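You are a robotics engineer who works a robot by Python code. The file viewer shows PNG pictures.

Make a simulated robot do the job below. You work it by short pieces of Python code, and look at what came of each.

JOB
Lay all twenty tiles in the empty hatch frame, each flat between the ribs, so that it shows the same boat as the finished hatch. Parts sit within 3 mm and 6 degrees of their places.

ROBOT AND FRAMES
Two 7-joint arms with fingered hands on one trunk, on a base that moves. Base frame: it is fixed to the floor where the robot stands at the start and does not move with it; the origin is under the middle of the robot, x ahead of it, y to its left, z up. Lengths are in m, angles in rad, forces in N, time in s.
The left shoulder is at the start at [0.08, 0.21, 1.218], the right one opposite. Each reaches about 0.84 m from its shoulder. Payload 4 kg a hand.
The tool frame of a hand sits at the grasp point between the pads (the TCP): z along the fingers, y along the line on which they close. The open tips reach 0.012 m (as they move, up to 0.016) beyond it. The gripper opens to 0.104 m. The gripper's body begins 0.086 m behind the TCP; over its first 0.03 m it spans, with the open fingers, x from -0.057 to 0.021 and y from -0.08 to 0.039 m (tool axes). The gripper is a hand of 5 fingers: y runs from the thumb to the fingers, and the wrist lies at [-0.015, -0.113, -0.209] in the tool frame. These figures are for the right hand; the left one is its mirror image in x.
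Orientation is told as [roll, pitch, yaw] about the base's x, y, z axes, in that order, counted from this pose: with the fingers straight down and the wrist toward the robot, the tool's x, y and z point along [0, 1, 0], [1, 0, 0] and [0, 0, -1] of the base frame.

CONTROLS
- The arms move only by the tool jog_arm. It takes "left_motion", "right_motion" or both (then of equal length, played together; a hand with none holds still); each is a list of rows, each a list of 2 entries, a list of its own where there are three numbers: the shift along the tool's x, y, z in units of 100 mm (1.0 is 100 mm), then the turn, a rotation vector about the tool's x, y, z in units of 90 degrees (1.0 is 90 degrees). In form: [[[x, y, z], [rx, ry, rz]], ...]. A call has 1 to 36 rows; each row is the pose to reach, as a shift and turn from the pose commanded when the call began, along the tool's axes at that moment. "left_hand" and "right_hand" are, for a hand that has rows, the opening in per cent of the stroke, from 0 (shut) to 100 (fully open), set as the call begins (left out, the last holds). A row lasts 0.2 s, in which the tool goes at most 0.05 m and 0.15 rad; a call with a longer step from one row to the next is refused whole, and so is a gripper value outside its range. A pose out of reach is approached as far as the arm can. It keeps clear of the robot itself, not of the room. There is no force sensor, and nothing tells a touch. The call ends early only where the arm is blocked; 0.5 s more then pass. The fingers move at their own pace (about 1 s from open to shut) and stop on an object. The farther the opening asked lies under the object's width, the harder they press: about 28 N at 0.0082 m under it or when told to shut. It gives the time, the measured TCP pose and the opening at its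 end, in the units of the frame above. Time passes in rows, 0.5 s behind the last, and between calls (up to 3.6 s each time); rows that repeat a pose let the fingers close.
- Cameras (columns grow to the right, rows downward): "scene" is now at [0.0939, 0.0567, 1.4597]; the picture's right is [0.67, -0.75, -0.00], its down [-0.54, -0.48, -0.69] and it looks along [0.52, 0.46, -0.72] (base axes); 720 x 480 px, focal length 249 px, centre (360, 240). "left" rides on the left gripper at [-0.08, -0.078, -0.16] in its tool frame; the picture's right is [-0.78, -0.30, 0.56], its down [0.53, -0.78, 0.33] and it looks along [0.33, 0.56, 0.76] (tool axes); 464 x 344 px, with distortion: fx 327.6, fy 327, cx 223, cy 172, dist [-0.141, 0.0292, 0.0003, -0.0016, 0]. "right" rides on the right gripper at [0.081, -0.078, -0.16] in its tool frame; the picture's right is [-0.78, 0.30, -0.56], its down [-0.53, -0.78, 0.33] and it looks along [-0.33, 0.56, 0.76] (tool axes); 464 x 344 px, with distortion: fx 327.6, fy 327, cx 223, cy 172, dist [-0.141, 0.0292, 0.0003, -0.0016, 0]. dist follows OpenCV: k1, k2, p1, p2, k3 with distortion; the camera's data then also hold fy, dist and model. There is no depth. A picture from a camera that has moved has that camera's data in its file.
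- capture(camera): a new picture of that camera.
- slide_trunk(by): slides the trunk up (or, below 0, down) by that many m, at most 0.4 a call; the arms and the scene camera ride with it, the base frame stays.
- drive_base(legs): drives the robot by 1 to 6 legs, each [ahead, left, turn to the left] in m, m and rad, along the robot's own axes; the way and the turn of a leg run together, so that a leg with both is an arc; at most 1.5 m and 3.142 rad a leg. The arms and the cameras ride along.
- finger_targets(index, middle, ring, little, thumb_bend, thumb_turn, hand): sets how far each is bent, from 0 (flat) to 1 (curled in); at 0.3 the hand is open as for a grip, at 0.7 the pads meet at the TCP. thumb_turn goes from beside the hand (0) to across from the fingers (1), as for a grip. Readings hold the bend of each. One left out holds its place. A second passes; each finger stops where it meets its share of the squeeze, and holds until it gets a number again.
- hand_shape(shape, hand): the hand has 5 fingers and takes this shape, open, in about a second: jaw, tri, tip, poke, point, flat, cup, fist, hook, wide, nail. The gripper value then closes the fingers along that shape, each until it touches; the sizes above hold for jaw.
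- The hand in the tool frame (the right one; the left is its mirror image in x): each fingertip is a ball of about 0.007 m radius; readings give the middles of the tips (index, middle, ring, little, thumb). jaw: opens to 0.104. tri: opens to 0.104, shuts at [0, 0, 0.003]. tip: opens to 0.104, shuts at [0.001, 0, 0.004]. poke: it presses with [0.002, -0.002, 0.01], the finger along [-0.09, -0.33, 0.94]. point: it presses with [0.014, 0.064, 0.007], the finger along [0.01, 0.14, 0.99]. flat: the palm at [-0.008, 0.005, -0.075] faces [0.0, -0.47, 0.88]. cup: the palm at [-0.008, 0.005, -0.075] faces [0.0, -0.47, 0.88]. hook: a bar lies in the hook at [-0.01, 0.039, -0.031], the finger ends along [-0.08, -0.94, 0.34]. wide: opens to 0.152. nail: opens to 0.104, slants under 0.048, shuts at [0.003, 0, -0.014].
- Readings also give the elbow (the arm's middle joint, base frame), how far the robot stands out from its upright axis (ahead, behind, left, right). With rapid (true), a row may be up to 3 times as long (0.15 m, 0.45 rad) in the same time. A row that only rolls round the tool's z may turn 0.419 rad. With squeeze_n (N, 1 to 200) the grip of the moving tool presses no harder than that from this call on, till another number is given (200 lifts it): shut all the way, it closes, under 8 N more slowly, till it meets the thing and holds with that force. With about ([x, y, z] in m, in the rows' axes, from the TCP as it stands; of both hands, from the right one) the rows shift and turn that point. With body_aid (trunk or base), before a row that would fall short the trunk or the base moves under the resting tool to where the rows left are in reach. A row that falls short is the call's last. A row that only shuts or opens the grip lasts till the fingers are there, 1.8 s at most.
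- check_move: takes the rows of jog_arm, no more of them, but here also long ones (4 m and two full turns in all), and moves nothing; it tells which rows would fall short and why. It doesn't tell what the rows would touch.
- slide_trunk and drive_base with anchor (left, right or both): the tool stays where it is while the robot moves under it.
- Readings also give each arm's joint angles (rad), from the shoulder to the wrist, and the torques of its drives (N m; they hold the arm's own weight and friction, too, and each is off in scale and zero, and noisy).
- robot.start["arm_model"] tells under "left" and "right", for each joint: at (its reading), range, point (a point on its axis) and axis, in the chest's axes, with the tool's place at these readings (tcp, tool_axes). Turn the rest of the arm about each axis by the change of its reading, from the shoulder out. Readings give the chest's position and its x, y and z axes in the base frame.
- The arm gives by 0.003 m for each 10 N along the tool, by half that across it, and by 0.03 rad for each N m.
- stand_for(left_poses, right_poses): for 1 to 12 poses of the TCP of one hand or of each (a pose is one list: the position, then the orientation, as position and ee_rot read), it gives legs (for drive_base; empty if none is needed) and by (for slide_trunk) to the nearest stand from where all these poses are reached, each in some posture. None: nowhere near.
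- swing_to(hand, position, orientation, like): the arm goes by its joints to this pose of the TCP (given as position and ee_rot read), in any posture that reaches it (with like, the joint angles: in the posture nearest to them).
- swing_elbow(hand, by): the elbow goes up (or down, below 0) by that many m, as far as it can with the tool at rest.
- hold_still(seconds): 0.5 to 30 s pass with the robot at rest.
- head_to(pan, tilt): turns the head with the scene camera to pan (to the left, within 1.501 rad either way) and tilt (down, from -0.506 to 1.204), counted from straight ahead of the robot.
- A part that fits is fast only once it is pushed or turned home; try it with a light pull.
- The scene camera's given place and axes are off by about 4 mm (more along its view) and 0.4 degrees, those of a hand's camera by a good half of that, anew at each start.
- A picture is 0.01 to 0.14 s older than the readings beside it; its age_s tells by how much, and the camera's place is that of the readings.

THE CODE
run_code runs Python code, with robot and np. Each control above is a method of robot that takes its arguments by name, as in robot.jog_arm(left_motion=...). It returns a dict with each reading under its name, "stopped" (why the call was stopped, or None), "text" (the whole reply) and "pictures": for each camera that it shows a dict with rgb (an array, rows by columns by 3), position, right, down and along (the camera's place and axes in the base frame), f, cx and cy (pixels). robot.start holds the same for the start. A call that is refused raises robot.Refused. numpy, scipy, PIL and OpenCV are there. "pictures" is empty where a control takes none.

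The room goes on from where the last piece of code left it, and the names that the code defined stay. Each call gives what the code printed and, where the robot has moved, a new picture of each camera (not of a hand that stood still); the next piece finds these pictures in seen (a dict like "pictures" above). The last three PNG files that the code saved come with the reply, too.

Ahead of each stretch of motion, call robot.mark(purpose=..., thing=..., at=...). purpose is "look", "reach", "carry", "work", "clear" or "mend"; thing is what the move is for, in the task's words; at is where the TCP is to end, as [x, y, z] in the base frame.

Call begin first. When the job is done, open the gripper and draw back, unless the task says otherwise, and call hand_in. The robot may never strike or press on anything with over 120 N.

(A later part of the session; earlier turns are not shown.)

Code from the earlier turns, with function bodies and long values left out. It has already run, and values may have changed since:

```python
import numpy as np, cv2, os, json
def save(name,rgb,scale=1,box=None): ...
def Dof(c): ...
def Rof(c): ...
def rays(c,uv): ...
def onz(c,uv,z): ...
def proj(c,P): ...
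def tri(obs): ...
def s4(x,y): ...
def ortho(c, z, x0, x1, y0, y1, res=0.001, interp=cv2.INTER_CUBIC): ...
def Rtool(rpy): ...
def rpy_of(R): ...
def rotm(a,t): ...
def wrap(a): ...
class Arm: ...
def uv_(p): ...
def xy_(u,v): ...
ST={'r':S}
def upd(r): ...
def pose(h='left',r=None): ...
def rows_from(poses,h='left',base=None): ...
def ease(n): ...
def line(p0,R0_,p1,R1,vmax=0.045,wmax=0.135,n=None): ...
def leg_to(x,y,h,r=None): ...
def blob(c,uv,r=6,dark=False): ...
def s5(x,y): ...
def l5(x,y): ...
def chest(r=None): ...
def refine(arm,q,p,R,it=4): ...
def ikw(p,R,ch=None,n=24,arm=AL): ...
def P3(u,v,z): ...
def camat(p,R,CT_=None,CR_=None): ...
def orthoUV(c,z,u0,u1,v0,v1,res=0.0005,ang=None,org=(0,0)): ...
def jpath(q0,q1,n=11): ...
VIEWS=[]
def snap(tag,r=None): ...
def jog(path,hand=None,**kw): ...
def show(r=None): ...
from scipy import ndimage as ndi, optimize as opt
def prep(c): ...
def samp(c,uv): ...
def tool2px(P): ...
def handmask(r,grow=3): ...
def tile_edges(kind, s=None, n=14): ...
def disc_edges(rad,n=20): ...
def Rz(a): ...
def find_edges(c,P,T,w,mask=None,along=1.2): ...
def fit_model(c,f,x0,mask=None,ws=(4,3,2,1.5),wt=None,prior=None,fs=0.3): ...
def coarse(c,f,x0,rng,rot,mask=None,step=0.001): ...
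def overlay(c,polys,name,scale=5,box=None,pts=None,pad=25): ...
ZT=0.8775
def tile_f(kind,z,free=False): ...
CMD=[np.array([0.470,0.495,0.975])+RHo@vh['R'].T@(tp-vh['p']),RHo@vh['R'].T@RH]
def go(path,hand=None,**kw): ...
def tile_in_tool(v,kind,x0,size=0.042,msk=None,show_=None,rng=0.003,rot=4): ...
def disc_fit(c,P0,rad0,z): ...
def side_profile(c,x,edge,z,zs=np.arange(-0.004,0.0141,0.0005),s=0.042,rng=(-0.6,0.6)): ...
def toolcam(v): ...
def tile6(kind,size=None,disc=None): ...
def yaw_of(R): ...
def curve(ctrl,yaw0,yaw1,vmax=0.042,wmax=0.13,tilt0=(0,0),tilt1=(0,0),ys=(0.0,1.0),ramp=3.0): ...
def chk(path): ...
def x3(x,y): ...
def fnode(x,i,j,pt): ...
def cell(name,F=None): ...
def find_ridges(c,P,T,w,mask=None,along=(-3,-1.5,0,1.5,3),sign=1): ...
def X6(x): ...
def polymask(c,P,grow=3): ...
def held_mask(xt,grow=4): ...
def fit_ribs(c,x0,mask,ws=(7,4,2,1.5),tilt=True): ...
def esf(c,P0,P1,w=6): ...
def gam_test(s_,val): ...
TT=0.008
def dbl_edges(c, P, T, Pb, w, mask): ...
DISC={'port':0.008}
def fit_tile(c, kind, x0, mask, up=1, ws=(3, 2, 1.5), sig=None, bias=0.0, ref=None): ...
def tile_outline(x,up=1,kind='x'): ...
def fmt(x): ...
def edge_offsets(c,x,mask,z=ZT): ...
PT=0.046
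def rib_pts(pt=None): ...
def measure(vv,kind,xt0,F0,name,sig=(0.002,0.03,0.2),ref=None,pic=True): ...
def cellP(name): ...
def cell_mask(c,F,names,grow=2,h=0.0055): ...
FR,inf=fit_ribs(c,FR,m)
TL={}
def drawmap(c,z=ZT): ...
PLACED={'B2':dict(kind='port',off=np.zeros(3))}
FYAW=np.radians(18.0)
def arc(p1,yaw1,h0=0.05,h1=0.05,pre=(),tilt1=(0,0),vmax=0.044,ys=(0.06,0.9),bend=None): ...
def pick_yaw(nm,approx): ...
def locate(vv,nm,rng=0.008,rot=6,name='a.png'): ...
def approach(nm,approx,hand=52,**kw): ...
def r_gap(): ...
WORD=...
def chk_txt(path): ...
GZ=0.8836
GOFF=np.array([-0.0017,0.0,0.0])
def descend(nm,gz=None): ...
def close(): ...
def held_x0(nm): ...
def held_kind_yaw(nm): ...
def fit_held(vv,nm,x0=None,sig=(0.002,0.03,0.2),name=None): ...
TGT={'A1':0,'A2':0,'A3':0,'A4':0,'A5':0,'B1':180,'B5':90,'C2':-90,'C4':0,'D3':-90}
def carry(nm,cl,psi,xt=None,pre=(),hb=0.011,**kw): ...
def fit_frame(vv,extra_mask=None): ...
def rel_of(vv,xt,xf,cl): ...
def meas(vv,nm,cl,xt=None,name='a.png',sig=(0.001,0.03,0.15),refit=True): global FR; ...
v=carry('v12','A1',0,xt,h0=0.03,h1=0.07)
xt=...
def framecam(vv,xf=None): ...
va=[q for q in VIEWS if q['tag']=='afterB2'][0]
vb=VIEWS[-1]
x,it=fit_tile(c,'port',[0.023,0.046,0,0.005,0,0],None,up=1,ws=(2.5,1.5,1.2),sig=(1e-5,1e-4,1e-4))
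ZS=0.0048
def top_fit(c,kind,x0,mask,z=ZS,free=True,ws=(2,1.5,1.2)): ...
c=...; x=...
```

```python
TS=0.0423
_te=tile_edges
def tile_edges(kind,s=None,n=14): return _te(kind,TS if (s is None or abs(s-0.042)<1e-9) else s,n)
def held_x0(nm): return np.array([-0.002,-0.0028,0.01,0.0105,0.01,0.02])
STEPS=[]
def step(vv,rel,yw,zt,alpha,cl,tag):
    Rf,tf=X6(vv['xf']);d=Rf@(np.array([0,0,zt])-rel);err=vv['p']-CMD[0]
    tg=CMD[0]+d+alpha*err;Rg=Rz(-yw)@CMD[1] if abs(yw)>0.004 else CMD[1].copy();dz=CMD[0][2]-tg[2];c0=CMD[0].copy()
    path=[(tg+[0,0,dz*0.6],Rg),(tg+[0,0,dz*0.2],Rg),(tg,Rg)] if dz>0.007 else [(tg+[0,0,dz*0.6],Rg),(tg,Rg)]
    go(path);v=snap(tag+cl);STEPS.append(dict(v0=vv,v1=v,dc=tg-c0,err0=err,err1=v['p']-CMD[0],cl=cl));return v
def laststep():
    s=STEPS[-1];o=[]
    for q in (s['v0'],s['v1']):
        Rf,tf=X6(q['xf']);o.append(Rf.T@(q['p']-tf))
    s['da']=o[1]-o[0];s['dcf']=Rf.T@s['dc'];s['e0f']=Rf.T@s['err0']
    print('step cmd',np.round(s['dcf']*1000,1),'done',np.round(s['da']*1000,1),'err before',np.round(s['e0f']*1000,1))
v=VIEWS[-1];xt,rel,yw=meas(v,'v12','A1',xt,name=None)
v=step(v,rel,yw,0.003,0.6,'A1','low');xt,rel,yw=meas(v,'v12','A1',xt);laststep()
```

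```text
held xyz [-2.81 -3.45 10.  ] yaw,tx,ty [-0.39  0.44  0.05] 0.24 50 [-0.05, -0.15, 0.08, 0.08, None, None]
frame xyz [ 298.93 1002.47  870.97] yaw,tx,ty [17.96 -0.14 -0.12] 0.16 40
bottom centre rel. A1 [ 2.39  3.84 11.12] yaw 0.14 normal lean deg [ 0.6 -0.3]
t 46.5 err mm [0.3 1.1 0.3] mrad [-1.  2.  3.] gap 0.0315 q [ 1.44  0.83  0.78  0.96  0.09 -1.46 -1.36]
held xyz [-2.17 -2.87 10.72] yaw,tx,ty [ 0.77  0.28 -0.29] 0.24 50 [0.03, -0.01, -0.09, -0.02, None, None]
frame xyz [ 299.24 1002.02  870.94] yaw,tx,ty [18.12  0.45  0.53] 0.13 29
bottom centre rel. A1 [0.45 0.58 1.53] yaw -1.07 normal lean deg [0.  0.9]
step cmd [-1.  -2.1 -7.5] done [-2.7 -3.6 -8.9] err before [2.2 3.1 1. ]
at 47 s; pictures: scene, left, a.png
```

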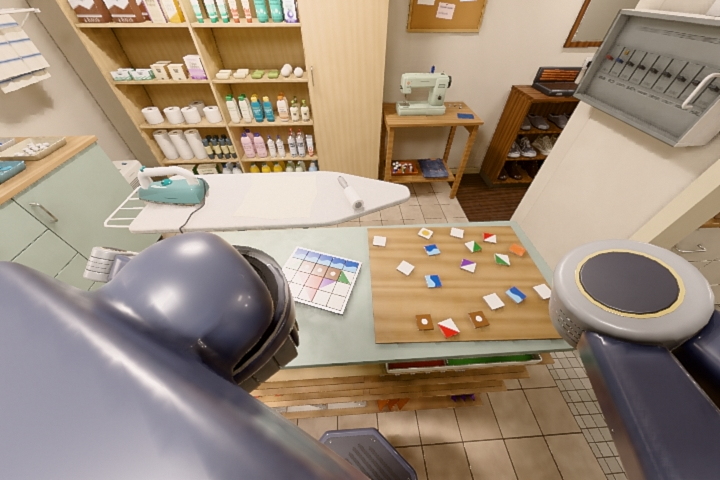

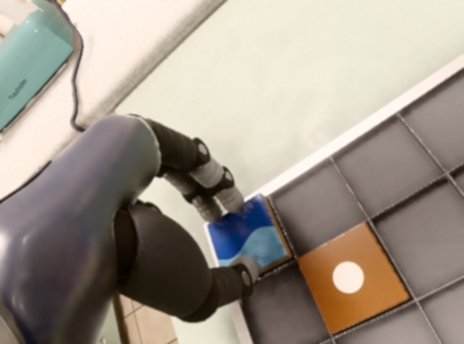

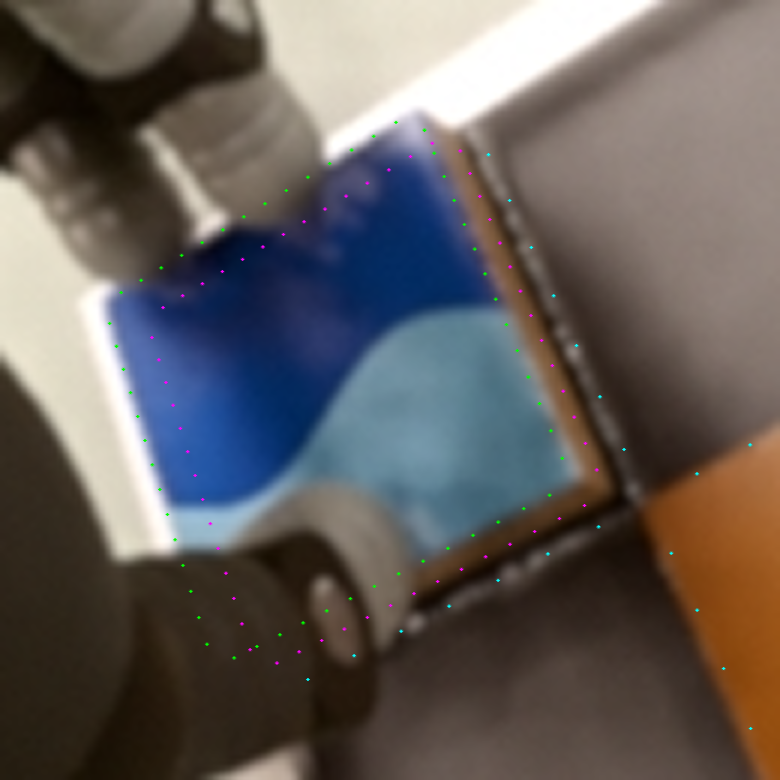

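```python
xt=np.array([-0.00281,-0.00345,np.radians(-0.39),0.0100,np.radians(0.44),np.radians(0.05)])
def rim_pts():
    P=[];T=[];A=2*PT-0.0005;B=2.5*PT-0.0005;L=[]
    for sgn in (1,-1):
        for b in np.arange(-0.108,0.109,0.006): P.append((sgn*A,b,0));T.append((0,1,0));L.append(0 if sgn>0 else 2)
        for a in np.arange(-0.085,0.086,0.006): P.append((a,sgn*B,0));T.append((1,0,0));L.append(1 if sgn>0 else 3)
    return np.array(P,float),np.array(T,float),np.array(L)
# measure the rim against the ribs in the views with many ribs
for q in VIEWS:
    if 'xf' in q and q['tag'] in('frame_hi','hovB2','lowB2','afterB2','hov_A1'):
        m=handmask(q['r'])|held_mask(xt)|cell_mask(q['c'],FR,['B2'],3)
        if q['tag'] in('frame_hi','hovB2'): q['xf']=fit_ribs(q['c'],[0.2987,1.0027,np.radians(18),0.8708,0,0],m)[0]
        c=framecam(q);P,T,L=rim_pts();N=np.array([(1,0,0),(0,1,0),(-1,0,0),(0,-1,0)])[L];s=q['tag']
        for off in (0,0.008):
            e,nr,W=find_edges(c,P+N*off,T,3,m);o=((onz(c,e,0)-P)*N).sum(1)*1000;tn=((P-c['position'])*N).sum(1)/c['position'][2]
            s+=' ||'+''.join(f' {k}:{np.median(o[(L==k)&(W>0.2)]):+.2f}(tan {np.median(tn[(L==k)&(W>0.2)]):+.2f})' for k in range(4) if ((L==k)&(W>0.2)).sum()>2)
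        print(s)
v=VIEWS[-1];rel,yw=rel_of(v,xt,v['xf'],'A1')
v=step(v,rel,yw,-0.0018,0.3,'A1','in');xt,rel,yw=meas(v,'v12','A1',xt,refit=False);laststep();print(np.array(ST['r']['left_fingertips'])[[0,1,4]].tolist())
```

```text
frame_hi || 0:-0.79(tan +0.80) 2:-0.33(tan -0.24) 3:-0.41(tan +0.21) || 0:+8.45(tan +0.80) 2:+7.86(tan -0.24) 3:+7.41(tan +0.21)
hovB2 || 0:-0.52(tan +0.73) 3:-0.39(tan +0.42) || 0:+7.44(tan +0.73) 3:+7.19(tan +0.42)
lowB2 || 0:-0.51(tan +0.75) 3:-0.48(tan +0.49) || 0:+7.56(tan +0.75) 3:+7.12(tan +0.49)
afterB2 || 0:-0.60(tan +0.67) 3:-0.49(tan +0.44) || 0:+7.66(tan +0.67) 3:+7.20(tan +0.44)
hov_A1 || 0:-0.37(tan +0.50) 1:-0.36(tan +0.52) || 0:+7.58(tan +0.50) 1:+7.74(tan +0.52)
bottom centre rel. A1 [-0.16  0.    2.25] yaw 0.09 normal lean deg [0.2 0.5]
t 47.2 err mm [-0.3  0.9  0.2] mrad [-1.  2.  3.] gap 0.0315 q [ 1.44  0.82  0.78  0.95  0.09 -1.45 -1.37]
frame xyz [ 298.5  1001.14  871.68] yaw,tx,ty [18.    0.24  0.29] 0.11 29
bottom centre rel. A1 [ 0.33  1.03 -2.35] yaw 0.21 normal lean deg [0.4 0.3]
step cmd [ 0.3  0.3 -4. ] done [ 0.5  0.9 -4.6] err before [0.6 0.9 0.3]
[[-0.009, 0.0204, 0.0026], [0.0085, 0.0207, 0.0035], [0.0004, -0.0219, 0.0018]]
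at 47 s; pictures: scene, left, a.png
```

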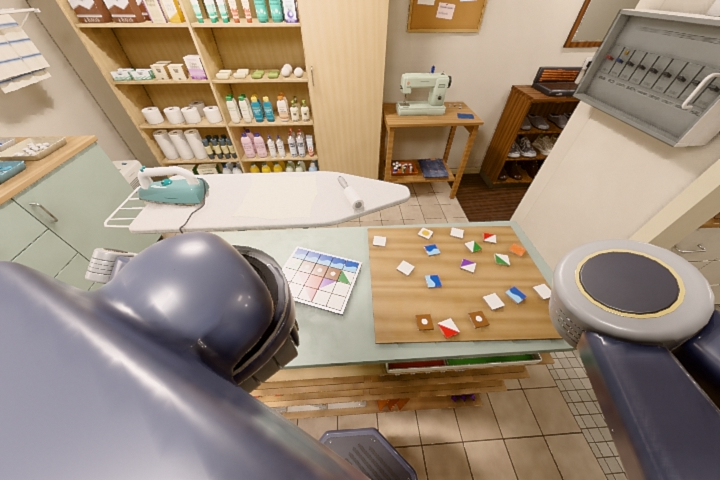

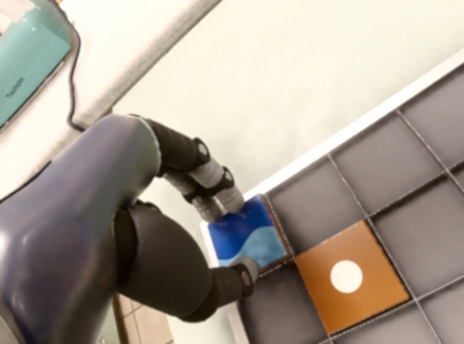

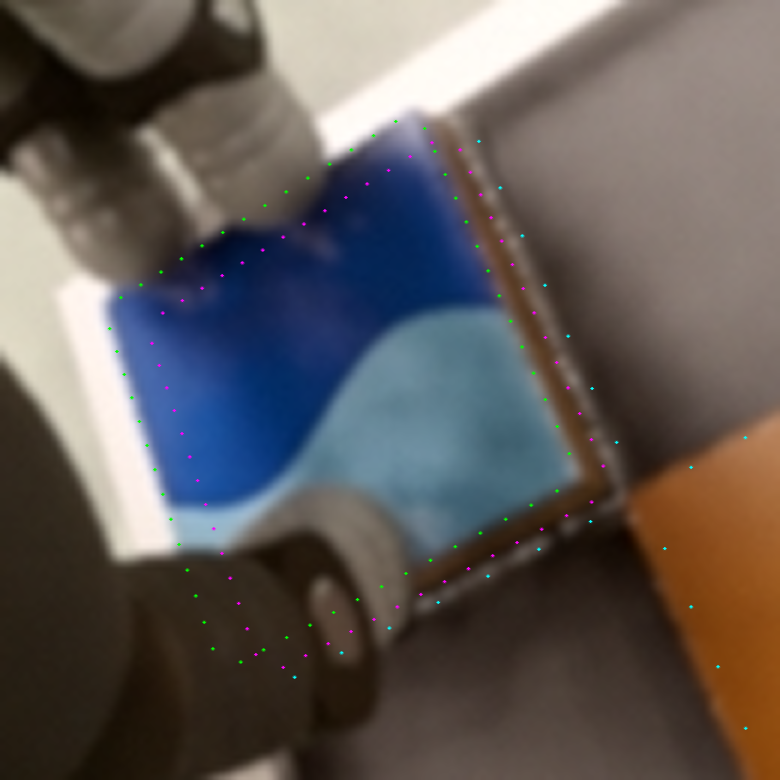

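```python
def rim_model():
    P=[];T=[];Wt=[]
    for off,wt in ((-0.001,1.0),(0.0070,0.5)):
        A=2*PT+off;B=2.5*PT+off
        for sgn in (1,-1):
            for b in np.arange(-0.108,0.109,0.006): P.append((sgn*A,b,0));T.append((0,1,0));Wt.append(wt)
            for a in np.arange(-0.084,0.085,0.006): P.append((a,sgn*B,0));T.append((1,0,0));Wt.append(wt)
    return np.array(P,float),np.array(T,float),np.array(Wt)
def placed_model(skip=()):
    P=[];T=[];Wt=[]
    for cl,t in PLACED.items():
        if cl in skip: continue
        k=t['kind'];p,tt,I=tile_edges(k,TS+0.0003,7);w=np.where(I<4,0.35,0.8)
        if k in DISCR:
            a,b,d=disc_edges(DISCR[k],16);p=np.vstack([p,a]);tt=np.vstack([tt,b]);w=np.r_[w,np.full(16,0.8)]
        R=Rz(t['off'][2]+np.radians(TGT.get(cl,0)));P.append(p@R.T+cellP(cl)+[t['off'][0],t['off'][1],ZS]);T.append(tt@R.T);Wt.append(w)
    return (np.vstack(P),np.vstack(T),np.concatenate(Wt)) if P else (np.zeros((0,3)),np.zeros((0,3)),np.zeros(0))
DISCR={'port':0.008}
PLACED['B2']['off']=np.array([0.0004,0.0005,0.002])
def fit_frame(vv,extra_mask=None,also=(),verbose=True,F0=None,ws=(5,3,2,1.5)):
    c=vv['c'];m=handmask(vv['r'])
    if extra_mask is not None: m=m|extra_mask
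    x=(FR if F0 is None else F0).copy();tl=Rz(yaw_of(vv['R'])-FYAW)[:2,:2]@np.radians([0.08,-0.2]);x[4:]=tl;x[3]=0.8708
    Pr,Tr=rib_pts();Pe,Te,We=rim_model();Pt,Tt,Wt=placed_model(also)
    for w in ws:
        R,t=X6(x);mt=m|cell_mask(c,x,list(PLACED)+list(also),grow=2);ma=m|cell_mask(c,x,list(also),grow=2)
        e1,n1,W1=find_ridges(c,Pr@R.T+t,Tr@R.T,w,mt);e2,n2,W2=find_edges(c,Pe@R.T+t,Te@R.T,w,mt)
        if len(Pt): e3,n3,W3=find_edges(c,Pt@R.T+t,Tt@R.T,w,ma)
        else: e3=n3=np.zeros((0,2));W3=np.zeros(0)
        P=np.vstack([Pr,Pe,Pt]);e=np.vstack([e1,e2,e3]);nr=np.vstack([n1,n2,n3]);W=np.r_[W1,W2*We,W3*Wt];ww=np.ones(len(P))
        def res(x):
            R,t=X6(x);return ((proj(c,P@R.T+t)-e)*nr).sum(1)
        for it in range(4):
            s=opt.least_squares(lambda x:np.r_[res(x)*W*ww,0.4*(x[4:]-tl)/0.003,0.4*(x[3]-0.8708)/0.0005,0.4*(x[2]-FYAW)/0.01],x,x_scale=[1e-3,1e-3,.01,1e-3,.01,.01],max_nfev=6);x=s.x
            ww=1/np.sqrt(1+(res(x)/(0.25*w if w>2 else 0.35))**2)
    r_=res(x);vv['xf']=x;inf=dict(rms=np.sqrt((np.minimum(r_**2,1)*W**2).sum()/(W**2).sum()),n=[int((q>0).sum()) for q in (W1,W2,W3)],P=P[W>0],res=r_[W>0])
    if verbose: print('frame',fmt(x),round(inf['rms'],2),inf['n'])
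    return x,inf
def release(nm,cl,up=0.035,hand=50):
    global FR
    p0,R_=CMD[0].copy(),CMD[1].copy()
    robot.mark(purpose='clear',thing=WORD[TL[nm]['kind']],at=(p0+[0,0,up]).tolist())
    r=go([(p0,R_),(p0+[0,0,0.002],R_),(p0+[0,0,0.01],R_),(p0+[0,0,up*0.72],R_),(p0+[0,0,up],R_)],hand=hand);v=snap('after'+cl)
    return check(v,nm,cl)
def check(v,nm,cl,name='a.png'):
    global FR
    k=TL[nm]['kind'];xf,inf=fit_frame(v,also=[cl]);FR=xf.copy();c=framecam(v);m=handmask(v['r'],1);a=np.radians(TGT.get(cl,0));C=cellP(cl)
    P,T,I=tile_edges(k,TS+0.0003)
    if k in DISCR:
        p,t,d=disc_edges(DISCR[k],24);P=np.vstack([P,p]);T=np.vstack([T,t]);I=np.r_[I,d]
    f=lambda x:(P@Rz(x[2]).T+[x[0],x[1],ZS],T@Rz(x[2]).T)
    x,it=fit_model(c,f,[C[0],C[1],a],m,ws=(2.5,1.5,1.2));off=np.array([x[0]-C[0],x[1]-C[1],x[2]-a])
    per=[round(float(np.median(it['res'][(I==j)&(it['W']>0)])),2) if ((I==j)&(it['W']>0)).any() else None for j in range(6)]
    print(cl,'lies at',np.round(off[:2]*1000,2),'mm',round(np.degrees(off[2]),2),'deg; rms',round(it['rms'],2),per)
    PLACED[cl]=dict(kind=k,off=off,nm=nm)
    if name:
        o=orthoUV(c,ZS,-0.04,0.04,-0.05,0.04,0.00015,0,C[:2]).copy();px=lambda a,b:(int(round((0.04-b)/0.00015)),int(round((0.04-a)/0.00015)))
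        for sa in (-1,1):
            for sb in (-1,1):
                h=TS/2;cv2.line(o,px(sa*h,sb*h),px(sa*(h-0.005),sb*h),(0,255,0),1);cv2.line(o,px(sa*h,sb*h),px(sa*h,sb*(h-0.005)),(0,255,0),1)
        save(name,o)
    return off
for q in VIEWS[-3:]:
    xf,_=fit_frame(q,held_mask(xt));rel_of(q,xt,xf,'A1')
release('v12','A1');
```

```text
frame xyz [ 298.93 1002.45  870.89] yaw,tx,ty [17.98  0.06 -0.23] 0.2 [40, 54, 44]
bottom centre rel. A1 [ 2.45  3.87 10.74] yaw 0.12 normal lean deg [ 0.8 -0.2]
frame xyz [ 299.31 1002.1   870.13] yaw,tx,ty [18.06  0.04 -0.1 ] 0.2 [29, 52, 44]
bottom centre rel. A1 [-0.33 -0.    3.44] yaw 0.15 normal lean deg [ 0.7 -0. ]
frame xyz [ 298.6  1001.22  870.89] yaw,tx,ty [17.95  0.02 -0.23] 0.2 [29, 54, 43]
bottom centre rel. A1 [ 0.11  1.06 -1.47] yaw 0.26 normal lean deg [ 0.8 -0.1]
t 49.3 err mm [0.6 0.1 1. ] mrad [1. 3. 1.] gap 0.0518 q [ 1.42  0.85  0.76  1.03  0.08 -1.54 -1.32]
frame xyz [ 299.53 1003.38  870.85] yaw,tx,ty [17.89  0.06 -0.17] 0.19 [32, 64, 44]
A1 lies at [-0.43 -1.06] mm 0.15 deg; rms 0.28 [-0.03, -0.17, -0.02, -0.31, None, None]
at 49 s; pictures: scene, left, a.png
```

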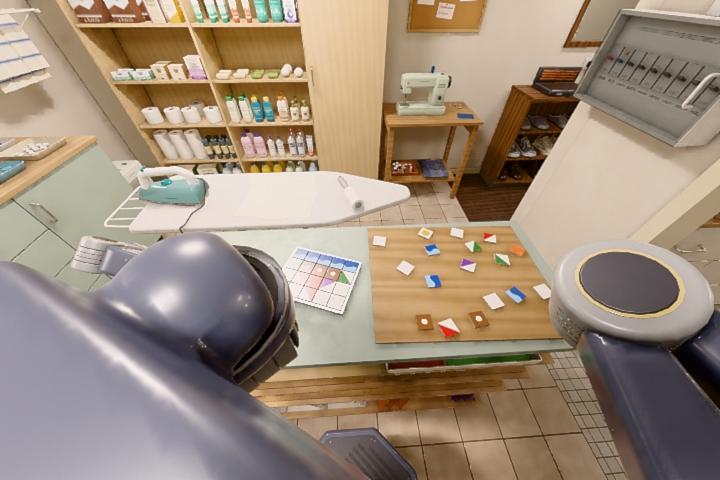

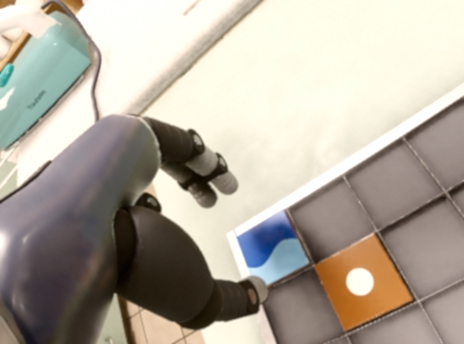

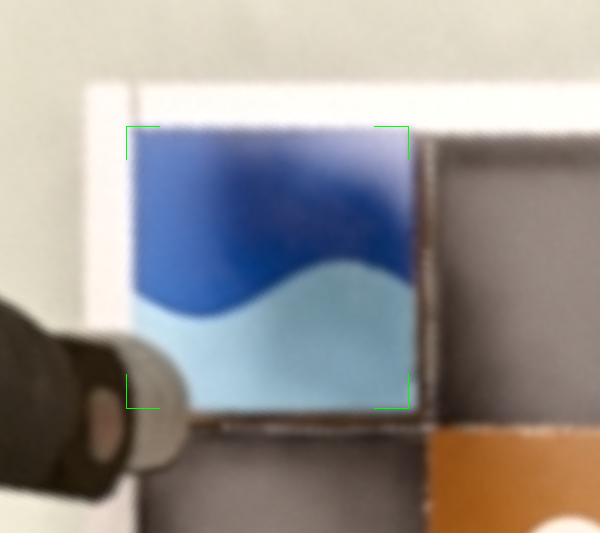

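```python
def approach(nm,approx,hand=50,**kw):
    t=TL[nm];y=pick_yaw(nm,approx);R=Rtool([0,0,y]);p=np.r_[t['x'][:2],0.906]-R@GOFF
    kw.setdefault('h0',0.035);kw.setdefault('h1',0.06);mid=uv_((CMD[0]+p)/2)[0]
    for b in (None,0.62,0.52,0.44):
        path=arc(p,y,bend=None if b is None else P3(b,mid[1],0.96),**kw)
        txt=chk_txt(path+[(p-[0,0,0.023],R)])
        if 'every row' in txt: break
        print('bend',b,txt)
    else: return None
    robot.mark(purpose='reach',thing=WORD[t['kind']],at=[float(p[0]),float(p[1]),0.884])
    r=go(path,hand=hand if abs(r_gap()-hand*0.00104)>0.004 else None);ST['yaw']=y
    v=snap('hov_'+nm);x,inf=locate(v,nm,name='a.png');t['seen']=x;t['inf']=inf;return v
def descend(nm,gz=None,alpha=0.6):
    gz=GZ if gz is None else gz
    t=TL[nm];p,R=pose();x=t['seen'];y0=yaw_of(R);dy=float(wrap(4*(x[2]-y0)))/4
    Rg=Rz(dy)@CMD[1];want=np.r_[x[:2],gz]-(Rz(dy)@R@GOFF)*[1,1,0];tg=CMD[0]+want-p+alpha*(p-CMD[0])
    hz=CMD[0][2]-tg[2]
    r=go([(tg+[0,0,hz*0.62],Rg),(tg+[0,0,hz*0.2],Rg),(tg,Rg)]);v=snap('pre_'+nm)
    x,inf=fit_tile(v['c'],t['kind'],[x[0],x[1],x[2],ZT,0,0],handmask(r,1),up=1,ws=(3,1.5,1.2),sig=(1e-5,1e-4,1e-4))
    loc=v['R'].T@(x[[0,1,3]]-v['p']);print('tile in tool',np.round(loc*1000,1),'dyaw',round(np.degrees(float(wrap(4*(x[2]-yaw_of(v['R']))))/4),1),inf['rms'])
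    t['k']=int(round(float(wrap(x[2]-yaw_of(v['R'])))/(np.pi/2)))%4;t['loc']=loc;t['inf2']=inf
    return loc
def pick(nm,approx,**kw):
    v=approach(nm,approx,**kw)
    if v is None: return False
    t=TL[nm]
    if t['inf']['rms']>0.6 or t['inf']['n']<45 or np.linalg.norm(t['seen'][:2]-t['x'][:2])>0.0075: print('look first');return False
    return grip(nm)
def grip(nm):
    loc=descend(nm)
    if not(abs(loc[0]-GOFF[0])<0.0025 and abs(loc[1])<0.0035 and 0.0042<loc[2]<0.0077 and TL[nm]['inf2']['rms']<0.65): print('not centred');return False
    close()
    if not 0.029<r_gap()<0.042: print('odd gap');return False
    return True
def bring(nm,cl,psi,**kw):
    x0=held_x0(nm);x0[0]=TL[nm]['loc'][0]
    kw.setdefault('h0',0.03);kw.setdefault('h1',0.07);kw.setdefault('pre',(0.006,0.016))
    v=carry(nm,cl,psi,x0,**kw)
    if v is None: return None
    if r_gap()<0.024: print('tile lost');return None
    ST['xt'],ST['rel'],ST['yw']=meas(v,nm,cl,None,name='b.png');return v
if pick('w10',-41): bring('w10','C1',0)
```

```text
t 53.7 err mm [ 1.6 -0.4  0.7] mrad [-1.  1.  0.] gap 0.0518 q [-0.1   0.41  0.38  1.51 -0.   -1.26 -0.24]
w10 at [0.6041 0.489 ] shift mm [-0.6  1. ] deg -1.1 rms 0.62 65 [0.86, -0.21, -0.25, 0.68, None, None]
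look first
at 54 s; pictures: scene, left, a.png
```

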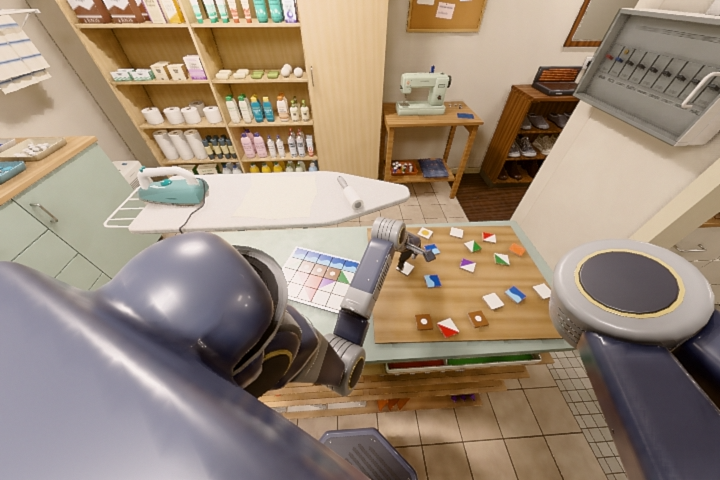

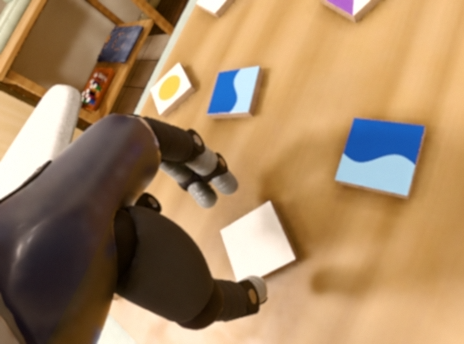

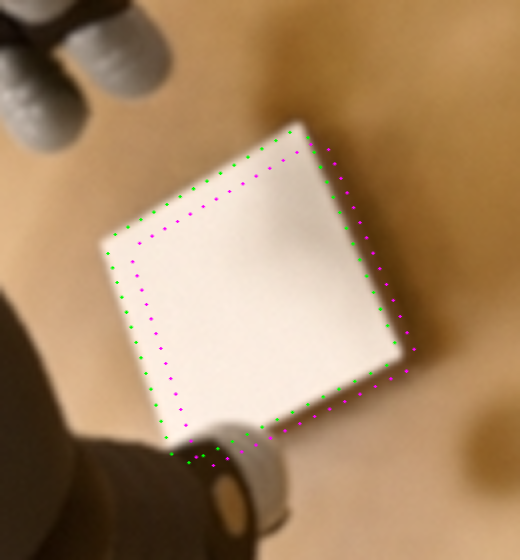

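```python
SIZE={'white':0.043,'sun':0.043,'red':0.0427,'green':0.0427,'purple':0.0427}
def fit_tile(c,kind,x0,mask,up=1,ws=(3,2,1.5),sig=None,ref=None):
    s0=SIZE.get(kind,0.0424);P,T,I=tile_edges(kind,s0);E=(I<4)[:,None]*P/s0
    if kind in DISC:
        a,b,d=disc_edges(DISC[kind],24);P=np.vstack([P,a]);T=np.vstack([T,b]);I=np.r_[I,d];E=np.vstack([E,a*0])
    N=np.where((I<4)[:,None],np.c_[T[:,1],-T[:,0],0*I],0);Pb=P-E*(s0-0.0426)-[0,0,up*TT]
    x=np.r_[np.array(x0,float)[:6],0];ref=np.array(x0 if ref is None else ref,float)[:6];sig=np.array(sig if sig is not None else (1,1,1.));cp=np.array(c['position'])
    for w in ws:
        R,t=X6(x);Pw=(P+E*x[6])@R.T+t;Tw=T@R.T;Pbw=Pb@R.T+t
        e,nr,W=find_edges(c,Pw,Tw,w,mask)
        sw=np.abs(((proj(c,Pbw)-proj(c,Pw))*nr).sum(1));vis=(((cp-Pw)*(N@R.T)).sum(1)>0)&(sw>1.2)
        e2=e.copy();W2=W*0
        if vis.any(): e[vis],e2[vis],nr[vis],W[vis],W2[vis]=dbl_edges(c,Pw[vis],Tw[vis],Pbw[vis],w,mask)
        def res(x):
            R,t=X6(x)
            return np.r_[((proj(c,(P+E*x[6])@R.T+t)-e)*nr).sum(1)*W,((proj(c,Pb@R.T+t)-e2)*nr).sum(1)*W2]
        ww=np.ones(2*len(P))
        for it in range(5):
            x=opt.least_squares(lambda x:np.r_[res(x)*ww,0.6*(x[3:6]-ref[3:])/sig,0.6*x[6]/0.0004],x,x_scale=[1e-3,1e-3,.02,1e-3,.05,.05,1e-3],max_nfev=6).x
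            ww=1/np.sqrt(1+(res(x)/(0.25*w if w>2 else 0.3))**2)
    r_=res(x);Wa=np.r_[W,W2];rr=r_[:len(P)]/np.maximum(W,1e-6)
    return x[:6],dict(rms=round(float(np.sqrt(np.minimum(r_**2,1).sum()/(Wa**2).sum())),2),n=int((Wa>0).sum()),per=[round(float(np.average(rr[I==k],weights=W[I==k])),2) if W[I==k].sum()>0 else None for k in range(6)]+['size',round((s0+x[6])*1000,2)])
def meas(vv,nm,cl,xt=None,name='a.png',sig=(0.0003,0.02,0.06),refit=True):
    global FR
    if refit: xt,it=fit_held(vv,nm,xt,sig=sig);ST['it']=it
    xf,inf=fit_frame(vv,held_mask(xt));FR=xf.copy();ST['finf']=inf;rel,yw=rel_of(vv,xt,xf,cl)
    if name:
        Rf,tf=X6(xf);overlay(toolcam(vv),tile_outline(xt,-1)+[((rib_pts()[0]@Rf.T+tf)-vv['p'])@vv['R']],name,6,box=(190,175,320,305))
    return xt,rel,yw
x,inf=locate(VIEWS[-1],'w10');TL['w10']['seen']=x
if grip('w10'): bring('w10','C1',0)
```

```text
w10 at [0.6042 0.4892] shift mm [-0.4  1.2] deg -0.3 rms 0.17 66 [-0.06, -0.01, 0.01, 0.08, None, None, 'size', np.float64(43.09)]
t 54.8 err mm [-1.  -0.3 -0.2] mrad [-1.  5. -3.] gap 0.0518 q [-0.09  0.38  0.38  1.47  0.02 -1.19 -0.25]
tile in tool [-1.6  2.   5.6] dyaw 0.3 0.18
t 56.1 err mm [-1.2  0.2 -0.2] mrad [-1.  3.  0.] gap 0.0377 q [-0.09  0.38  0.38  1.47  0.02 -1.19 -0.25]
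[[-0.009, 0.0252, 0.0041], [0.0081, 0.0263, 0.0036], [-0.0003, -0.027, 0.0034]]
t 61.4 err mm [ 1.3 -0.  -0.2] mrad [ 3.  2. -4.] gap 0.0 q [ 1.49  0.74  0.87  1.18  0.1  -1.66 -1.5 ]
tile lost
at 61 s; pictures: scene, left, a.png
```

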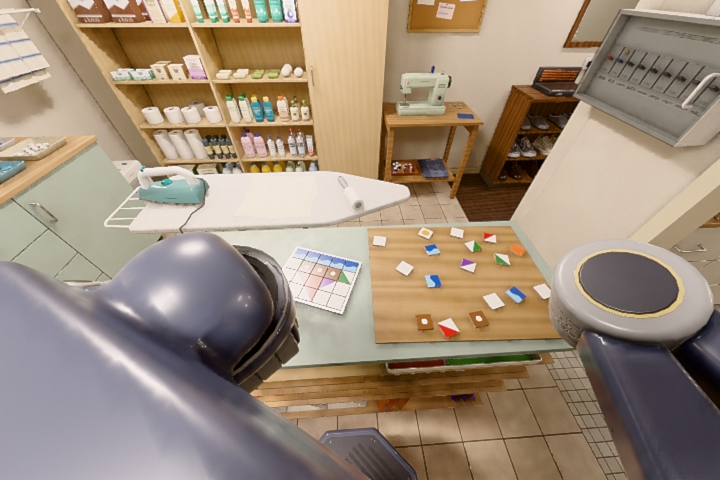

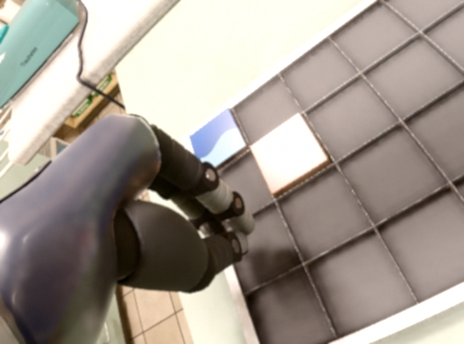

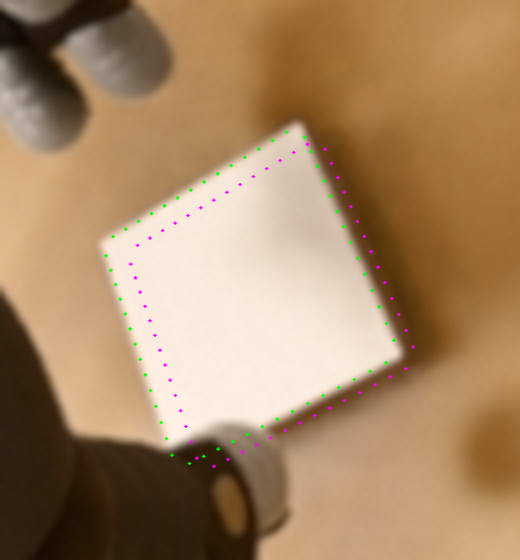

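```python
GZ=0.8852
_mark=robot.mark
def close_lift(nm):
    p0,R_=CMD[0].copy(),CMD[1].copy()
    r=go([(p0,R_)],hand=0,squeeze_n=6);g0=r_gap()
    if not 0.027<g0<0.042: print('odd gap');return False
    robot.mark(purpose='carry',thing=WORD[TL[nm]['kind']],at=(p0+[0,0,0.02]).tolist())
    dz=(0.001,0.002,0.0035,0.006,0.012,0.02) if g0>0.0335 else (0.0015,0.004,0.01,0.02)
    r=go([(p0+[0,0,d],R_) for d in dz]);print('gap',g0,'->',r_gap(),np.array(r['left_fingertips'])[[0,1,4]].tolist())
    if r_gap()<0.024: print('tile lost');return False
    v=snap('lift_'+nm);ST['xt'],it=fit_held(v,nm,sig=(0.0003,0.02,0.06),name='a.png');return True
def grip(nm):
    loc=descend(nm)
    if not(abs(loc[0]-GOFF[0])<0.0025 and abs(loc[1])<0.0035 and 0.0055<loc[2]<0.0092 and TL[nm]['inf2']['rms']<0.6): print('not centred');return False
    return close_lift(nm)
def approach(nm,approx,hand=50,purpose='reach',**kw):
    t=TL[nm];y=pick_yaw(nm,approx);R=Rtool([0,0,y]);p=np.r_[t['x'][:2],0.907]-R@GOFF
    kw.setdefault('h0',0.035);kw.setdefault('h1',0.06);mid=uv_((CMD[0]+p)/2)[0]
    for b in (None,0.62,0.52,0.44):
        path=arc(p,y,bend=None if b is None else P3(b,mid[1],0.96),**kw)
        txt=chk_txt(path+[(p-[0,0,0.023],R)])
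        if 'every row' in txt: break
        print('bend',b,txt)
    else: return None
    robot.mark(purpose=purpose,thing=WORD[t['kind']],at=[float(p[0]),float(p[1]),0.885])
    r=go(path,hand=hand if abs(r_gap()-hand*0.00104)>0.004 else None);ST['yaw']=y
    v=snap('hov_'+nm);x,inf=locate(v,nm,name='a.png');t['seen']=x;t['inf']=inf;return v
def bring(nm,cl,psi,**kw):
    kw.setdefault('h0',0.04);kw.setdefault('h1',0.07)
    v=carry(nm,cl,psi,ST['xt'],**kw)
    if v is None: return None
    if r_gap()<0.024: print('tile lost');return None
    ST['xt'],ST['rel'],ST['yw']=meas(v,nm,cl,ST['xt'],name='b.png');return v
TL['w10']['x']=TL['w10']['seen']
ok=pick('w10',-41,purpose='mend')
```

```text
t 65.8 err mm [ 0.6 -0.9  1.7] mrad [-1.  6. -1.] gap 0.0509 q [-0.12  0.42  0.42  1.51 -0.01 -1.27 -0.26]
w10 at [0.6017 0.4928] shift mm [-2.5  3.6] deg -0.3 rms 0.19 65 [-0.06, -0.03, -0.02, 0.07, None, None, 'size', np.float64(43.25)]
t 66.8 err mm [ 0.4 -0.1  0.2] mrad [-1.  7.  3.] gap 0.0509 q [-0.12  0.38  0.43  1.48  0.01 -1.2  -0.27]
tile in tool [-3.8  0.   7.2] dyaw -0.2 0.16
t 68.3 err mm [1.1 0.4 3.2] mrad [-2.  4.  3.] gap 0.0289 q [-0.12  0.38  0.43  1.48  0.01 -1.2  -0.27]
t 69.6 err mm [-1.2  0.1  0.4] mrad [-1.  6.  3.] gap 0.0279 q [-0.12  0.4   0.42  1.52  0.   -1.27 -0.27]
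gap 0.0289 -> 0.0279 [[-0.0099, 0.0175, 0.005], [0.0077, 0.0207, 0.0032], [0.0002, -0.0239, 0.0029]]
held xyz [-2.31 -5.53 10.45] yaw,tx,ty [3.07 0.61 0.73] 0.15 51 [0.1, -0.05, -0.06, 0.03, None, None, 'size', np.float64(42.94)]
at 70 s; pictures: scene, left, a.png
```

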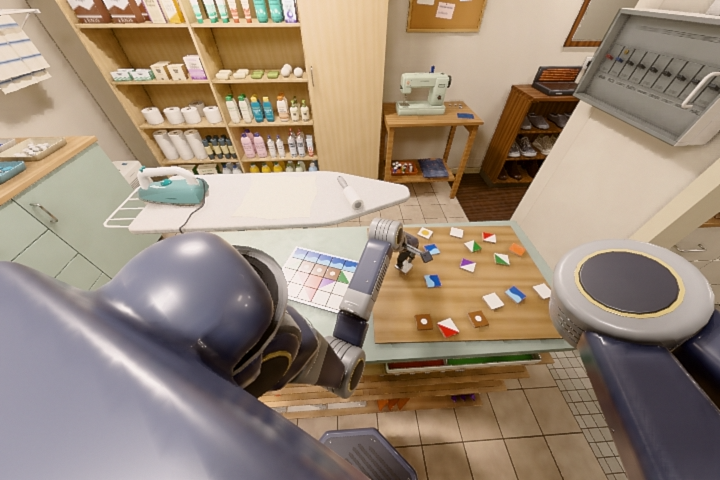

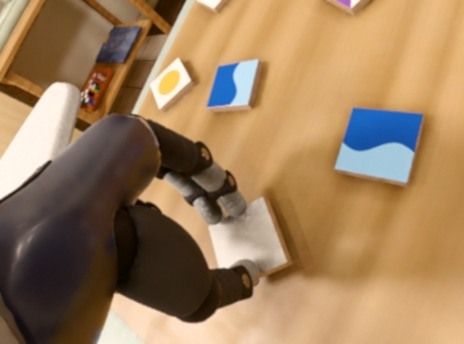

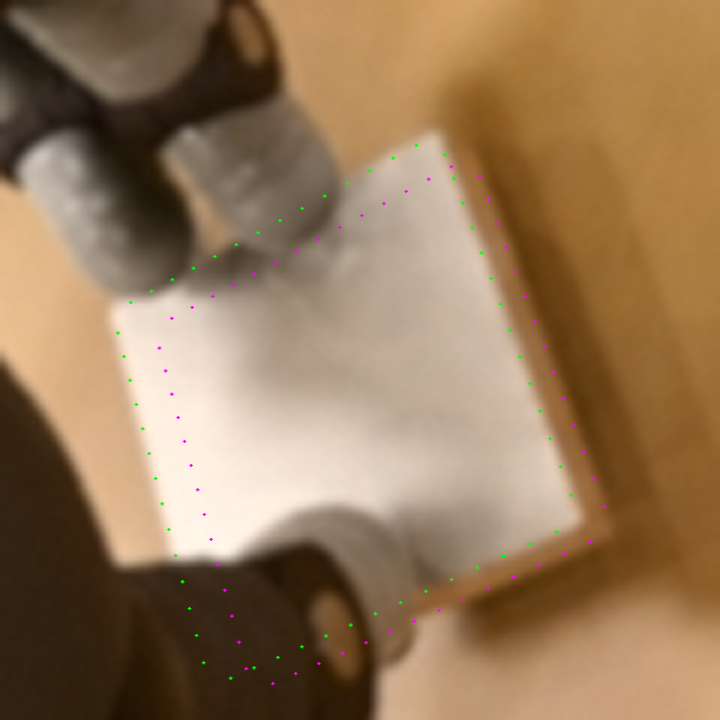

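```python
def lower1(nm,cl,zt=0.003,alpha=0.6):
    v=step(VIEWS[-1],ST['rel'],ST['yw'],zt,alpha,cl,'low');_,ST['rel'],ST['yw']=meas(v,nm,cl,ST['xt'],refit=False,name='a.png');laststep();return v
def lower2(nm,cl,zt=-0.0018,alpha=0.1):
    v=step(VIEWS[-1],ST['rel'],ST['yw'],zt,alpha,cl,'in');_,ST['rel'],ST['yw']=meas(v,nm,cl,ST['xt'],refit=False,name='a.png');laststep();print(np.array(ST['r']['left_fingertips'])[[0,1,4]].tolist());return v
def both(v0,v1,name='a.png'):
    ims=[]
    for vv in (v0,v1):
        Rf,tf=X6(vv['xf']);ims.append(overlay(toolcam(vv),tile_outline(ST['xt'],-1)+[((rib_pts()[0]@Rf.T+tf)-vv['p'])@vv['R']],None,5,box=(195,180,315,300)))
    save(name,np.hstack(ims))
v0=bring('w10','C1',0)
if v0 and ST['it']['rms']<0.4 and np.abs(ST['rel'][:2]).max()<0.007:
    v1=lower1('w10','C1');both(v0,v1,'b.png');os.remove('a.png')
```

```text
t 73.8 err mm [-0.  -0.6  4.3] mrad [-7.  1. -4.] gap 0.0279 q [ 1.48  0.74  0.88  1.2   0.09 -1.65 -1.45]
held xyz [-2.35 -5.42 10.45] yaw,tx,ty [2.9  0.33 1.32] 0.22 51 [0.13, -0.11, -0.09, 0.06, None, None, 'size', np.float64(42.85)]
frame xyz [ 299.52 1002.44  871.24] yaw,tx,ty [18.07  0.04 -0.1 ] 0.17 [116, 70, 47]
bottom centre rel. C1 [ 0.41  0.45 14.97] yaw -0.22 normal lean deg [ 0.7 -1. ]
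t 74.7 err mm [ 0.4 -0.5  1. ] mrad [-6.  1. -2.] gap 0.0279 q [ 1.47  0.73  0.89  1.18  0.1  -1.62 -1.46]
frame xyz [ 298.01 1002.26  871.53] yaw,tx,ty [17.96 -0.02 -0.16] 0.18 [103, 60, 44]
bottom centre rel. C1 [ 1.65 -0.7   2.11] yaw -0.0 normal lean deg [ 0.7 -1.1]
step cmd [-0.5 -0.8 -9.4] done [  1.3  -1.2 -12.9] err before [-0.2 -0.6  4.3]
at 75 s; pictures: scene, left, b.png
```

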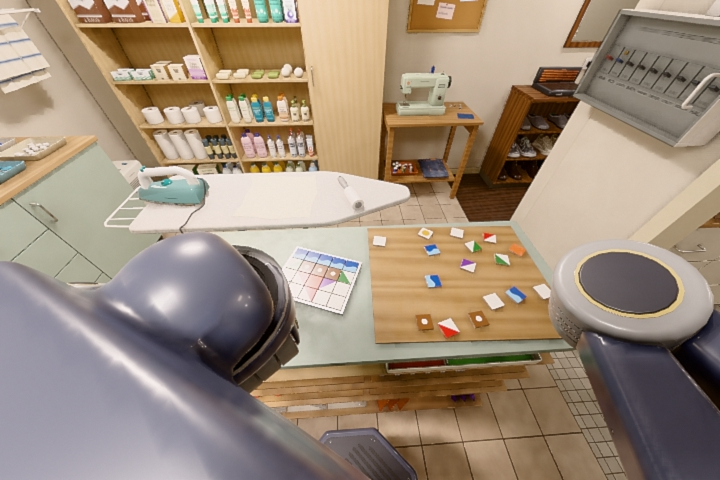

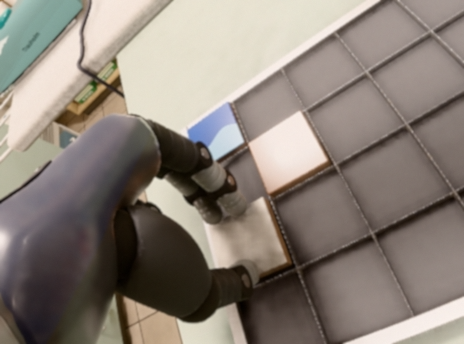

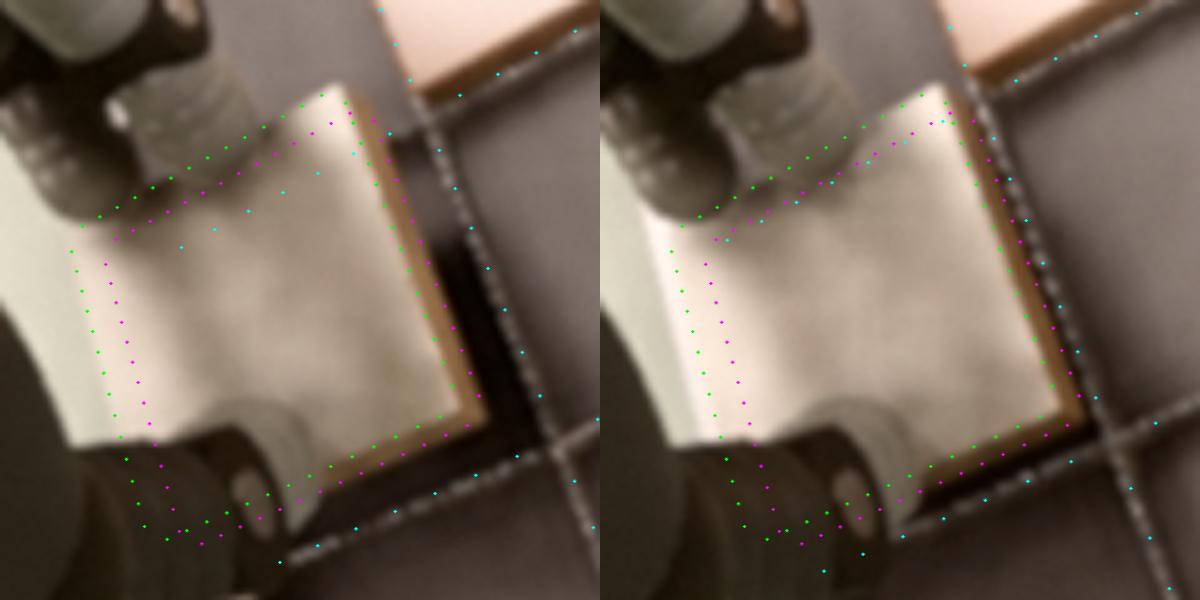

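```python
def step(vv,rel,yw,zt,alpha,cl,tag):
    Rf,tf=X6(vv['xf']);d=Rf@(np.array([0,0,zt])-rel);err=vv['p']-CMD[0]
    tg=CMD[0]+d+alpha*err;Rg=Rz(-yw)@CMD[1] if abs(yw)>0.004 else CMD[1].copy();dz=CMD[0][2]-tg[2];c0=CMD[0].copy()
    if dz>0.007: fr=(0.65,0.2,0)
    elif np.linalg.norm(d[:2])>0.0009 and dz>0.002: fr=(0.95,0.55,0)
    else: fr=(0.6,0)
    go([(tg+[0,0,dz*q],Rg) for q in fr]);v=snap(tag+cl);STEPS.append(dict(v0=vv,v1=v,dc=tg-c0,err0=err,err1=v['p']-CMD[0],cl=cl));return v
v=lower2('w10','C1')
```

```text
t 75.7 err mm [0.6 0.7 1.8] mrad [-6.  1. -2.] gap 0.0279 q [ 1.48  0.72  0.89  1.17  0.1  -1.61 -1.47]
frame xyz [ 298.57 1003.86  871.42] yaw,tx,ty [17.97  0.03 -0.11] 0.18 [98, 63, 45]
bottom centre rel. C1 [-0.49 -0.31 -0.89] yaw -0.01 normal lean deg [ 0.7 -1. ]
step cmd [-1.6  0.6 -3.8] done [-2.2  0.4 -3. ] err before [ 0.2 -0.6  1. ]
[[-0.0089, 0.0158, 0.0038], [0.0077, 0.0207, 0.0032], [0.0002, -0.0239, 0.0029]]
at 76 s; pictures: scene, left, a.png
```

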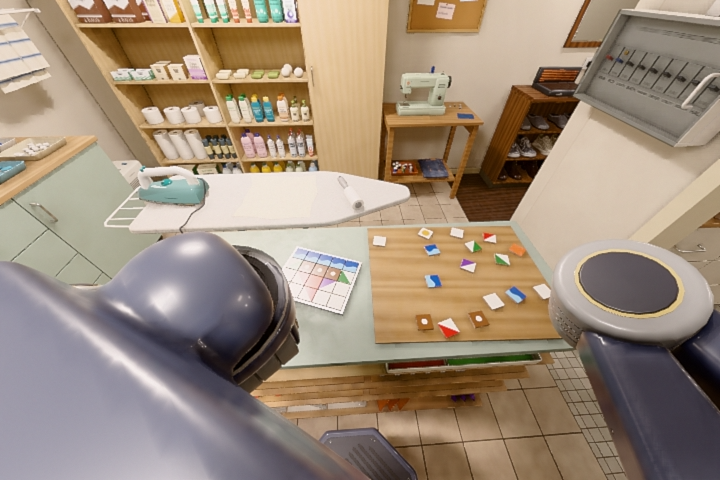

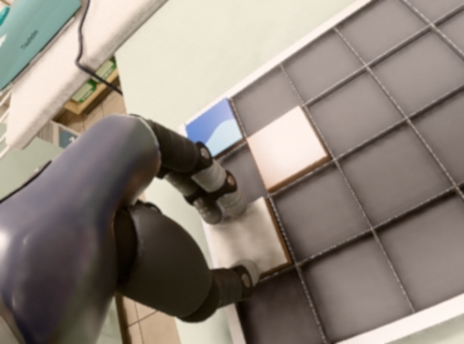

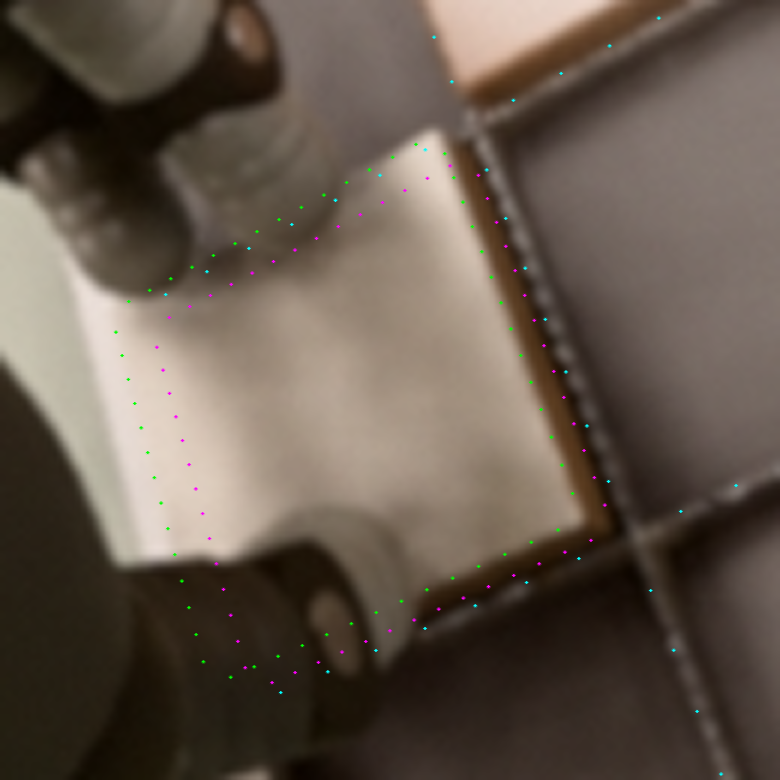

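```python
release('w10','C1');
```

```text
t 77.7 err mm [-0.8 -0.6  0.6] mrad [-6.  1. -2.] gap 0.0523 q [ 1.47  0.77  0.89  1.24  0.07 -1.7  -1.44]
frame xyz [ 299.27 1002.28  871.82] yaw,tx,ty [ 1.8e+01 -1.0e-02 -2.8e-01] 0.16 [104, 94, 54]
C1 lies at [-0.41 -0.31] mm 0.39 deg; rms 0.35 [0.15, 0.27, 0.65, -0.0, None, None]
at 78 s; pictures: scene, left, a.png
```

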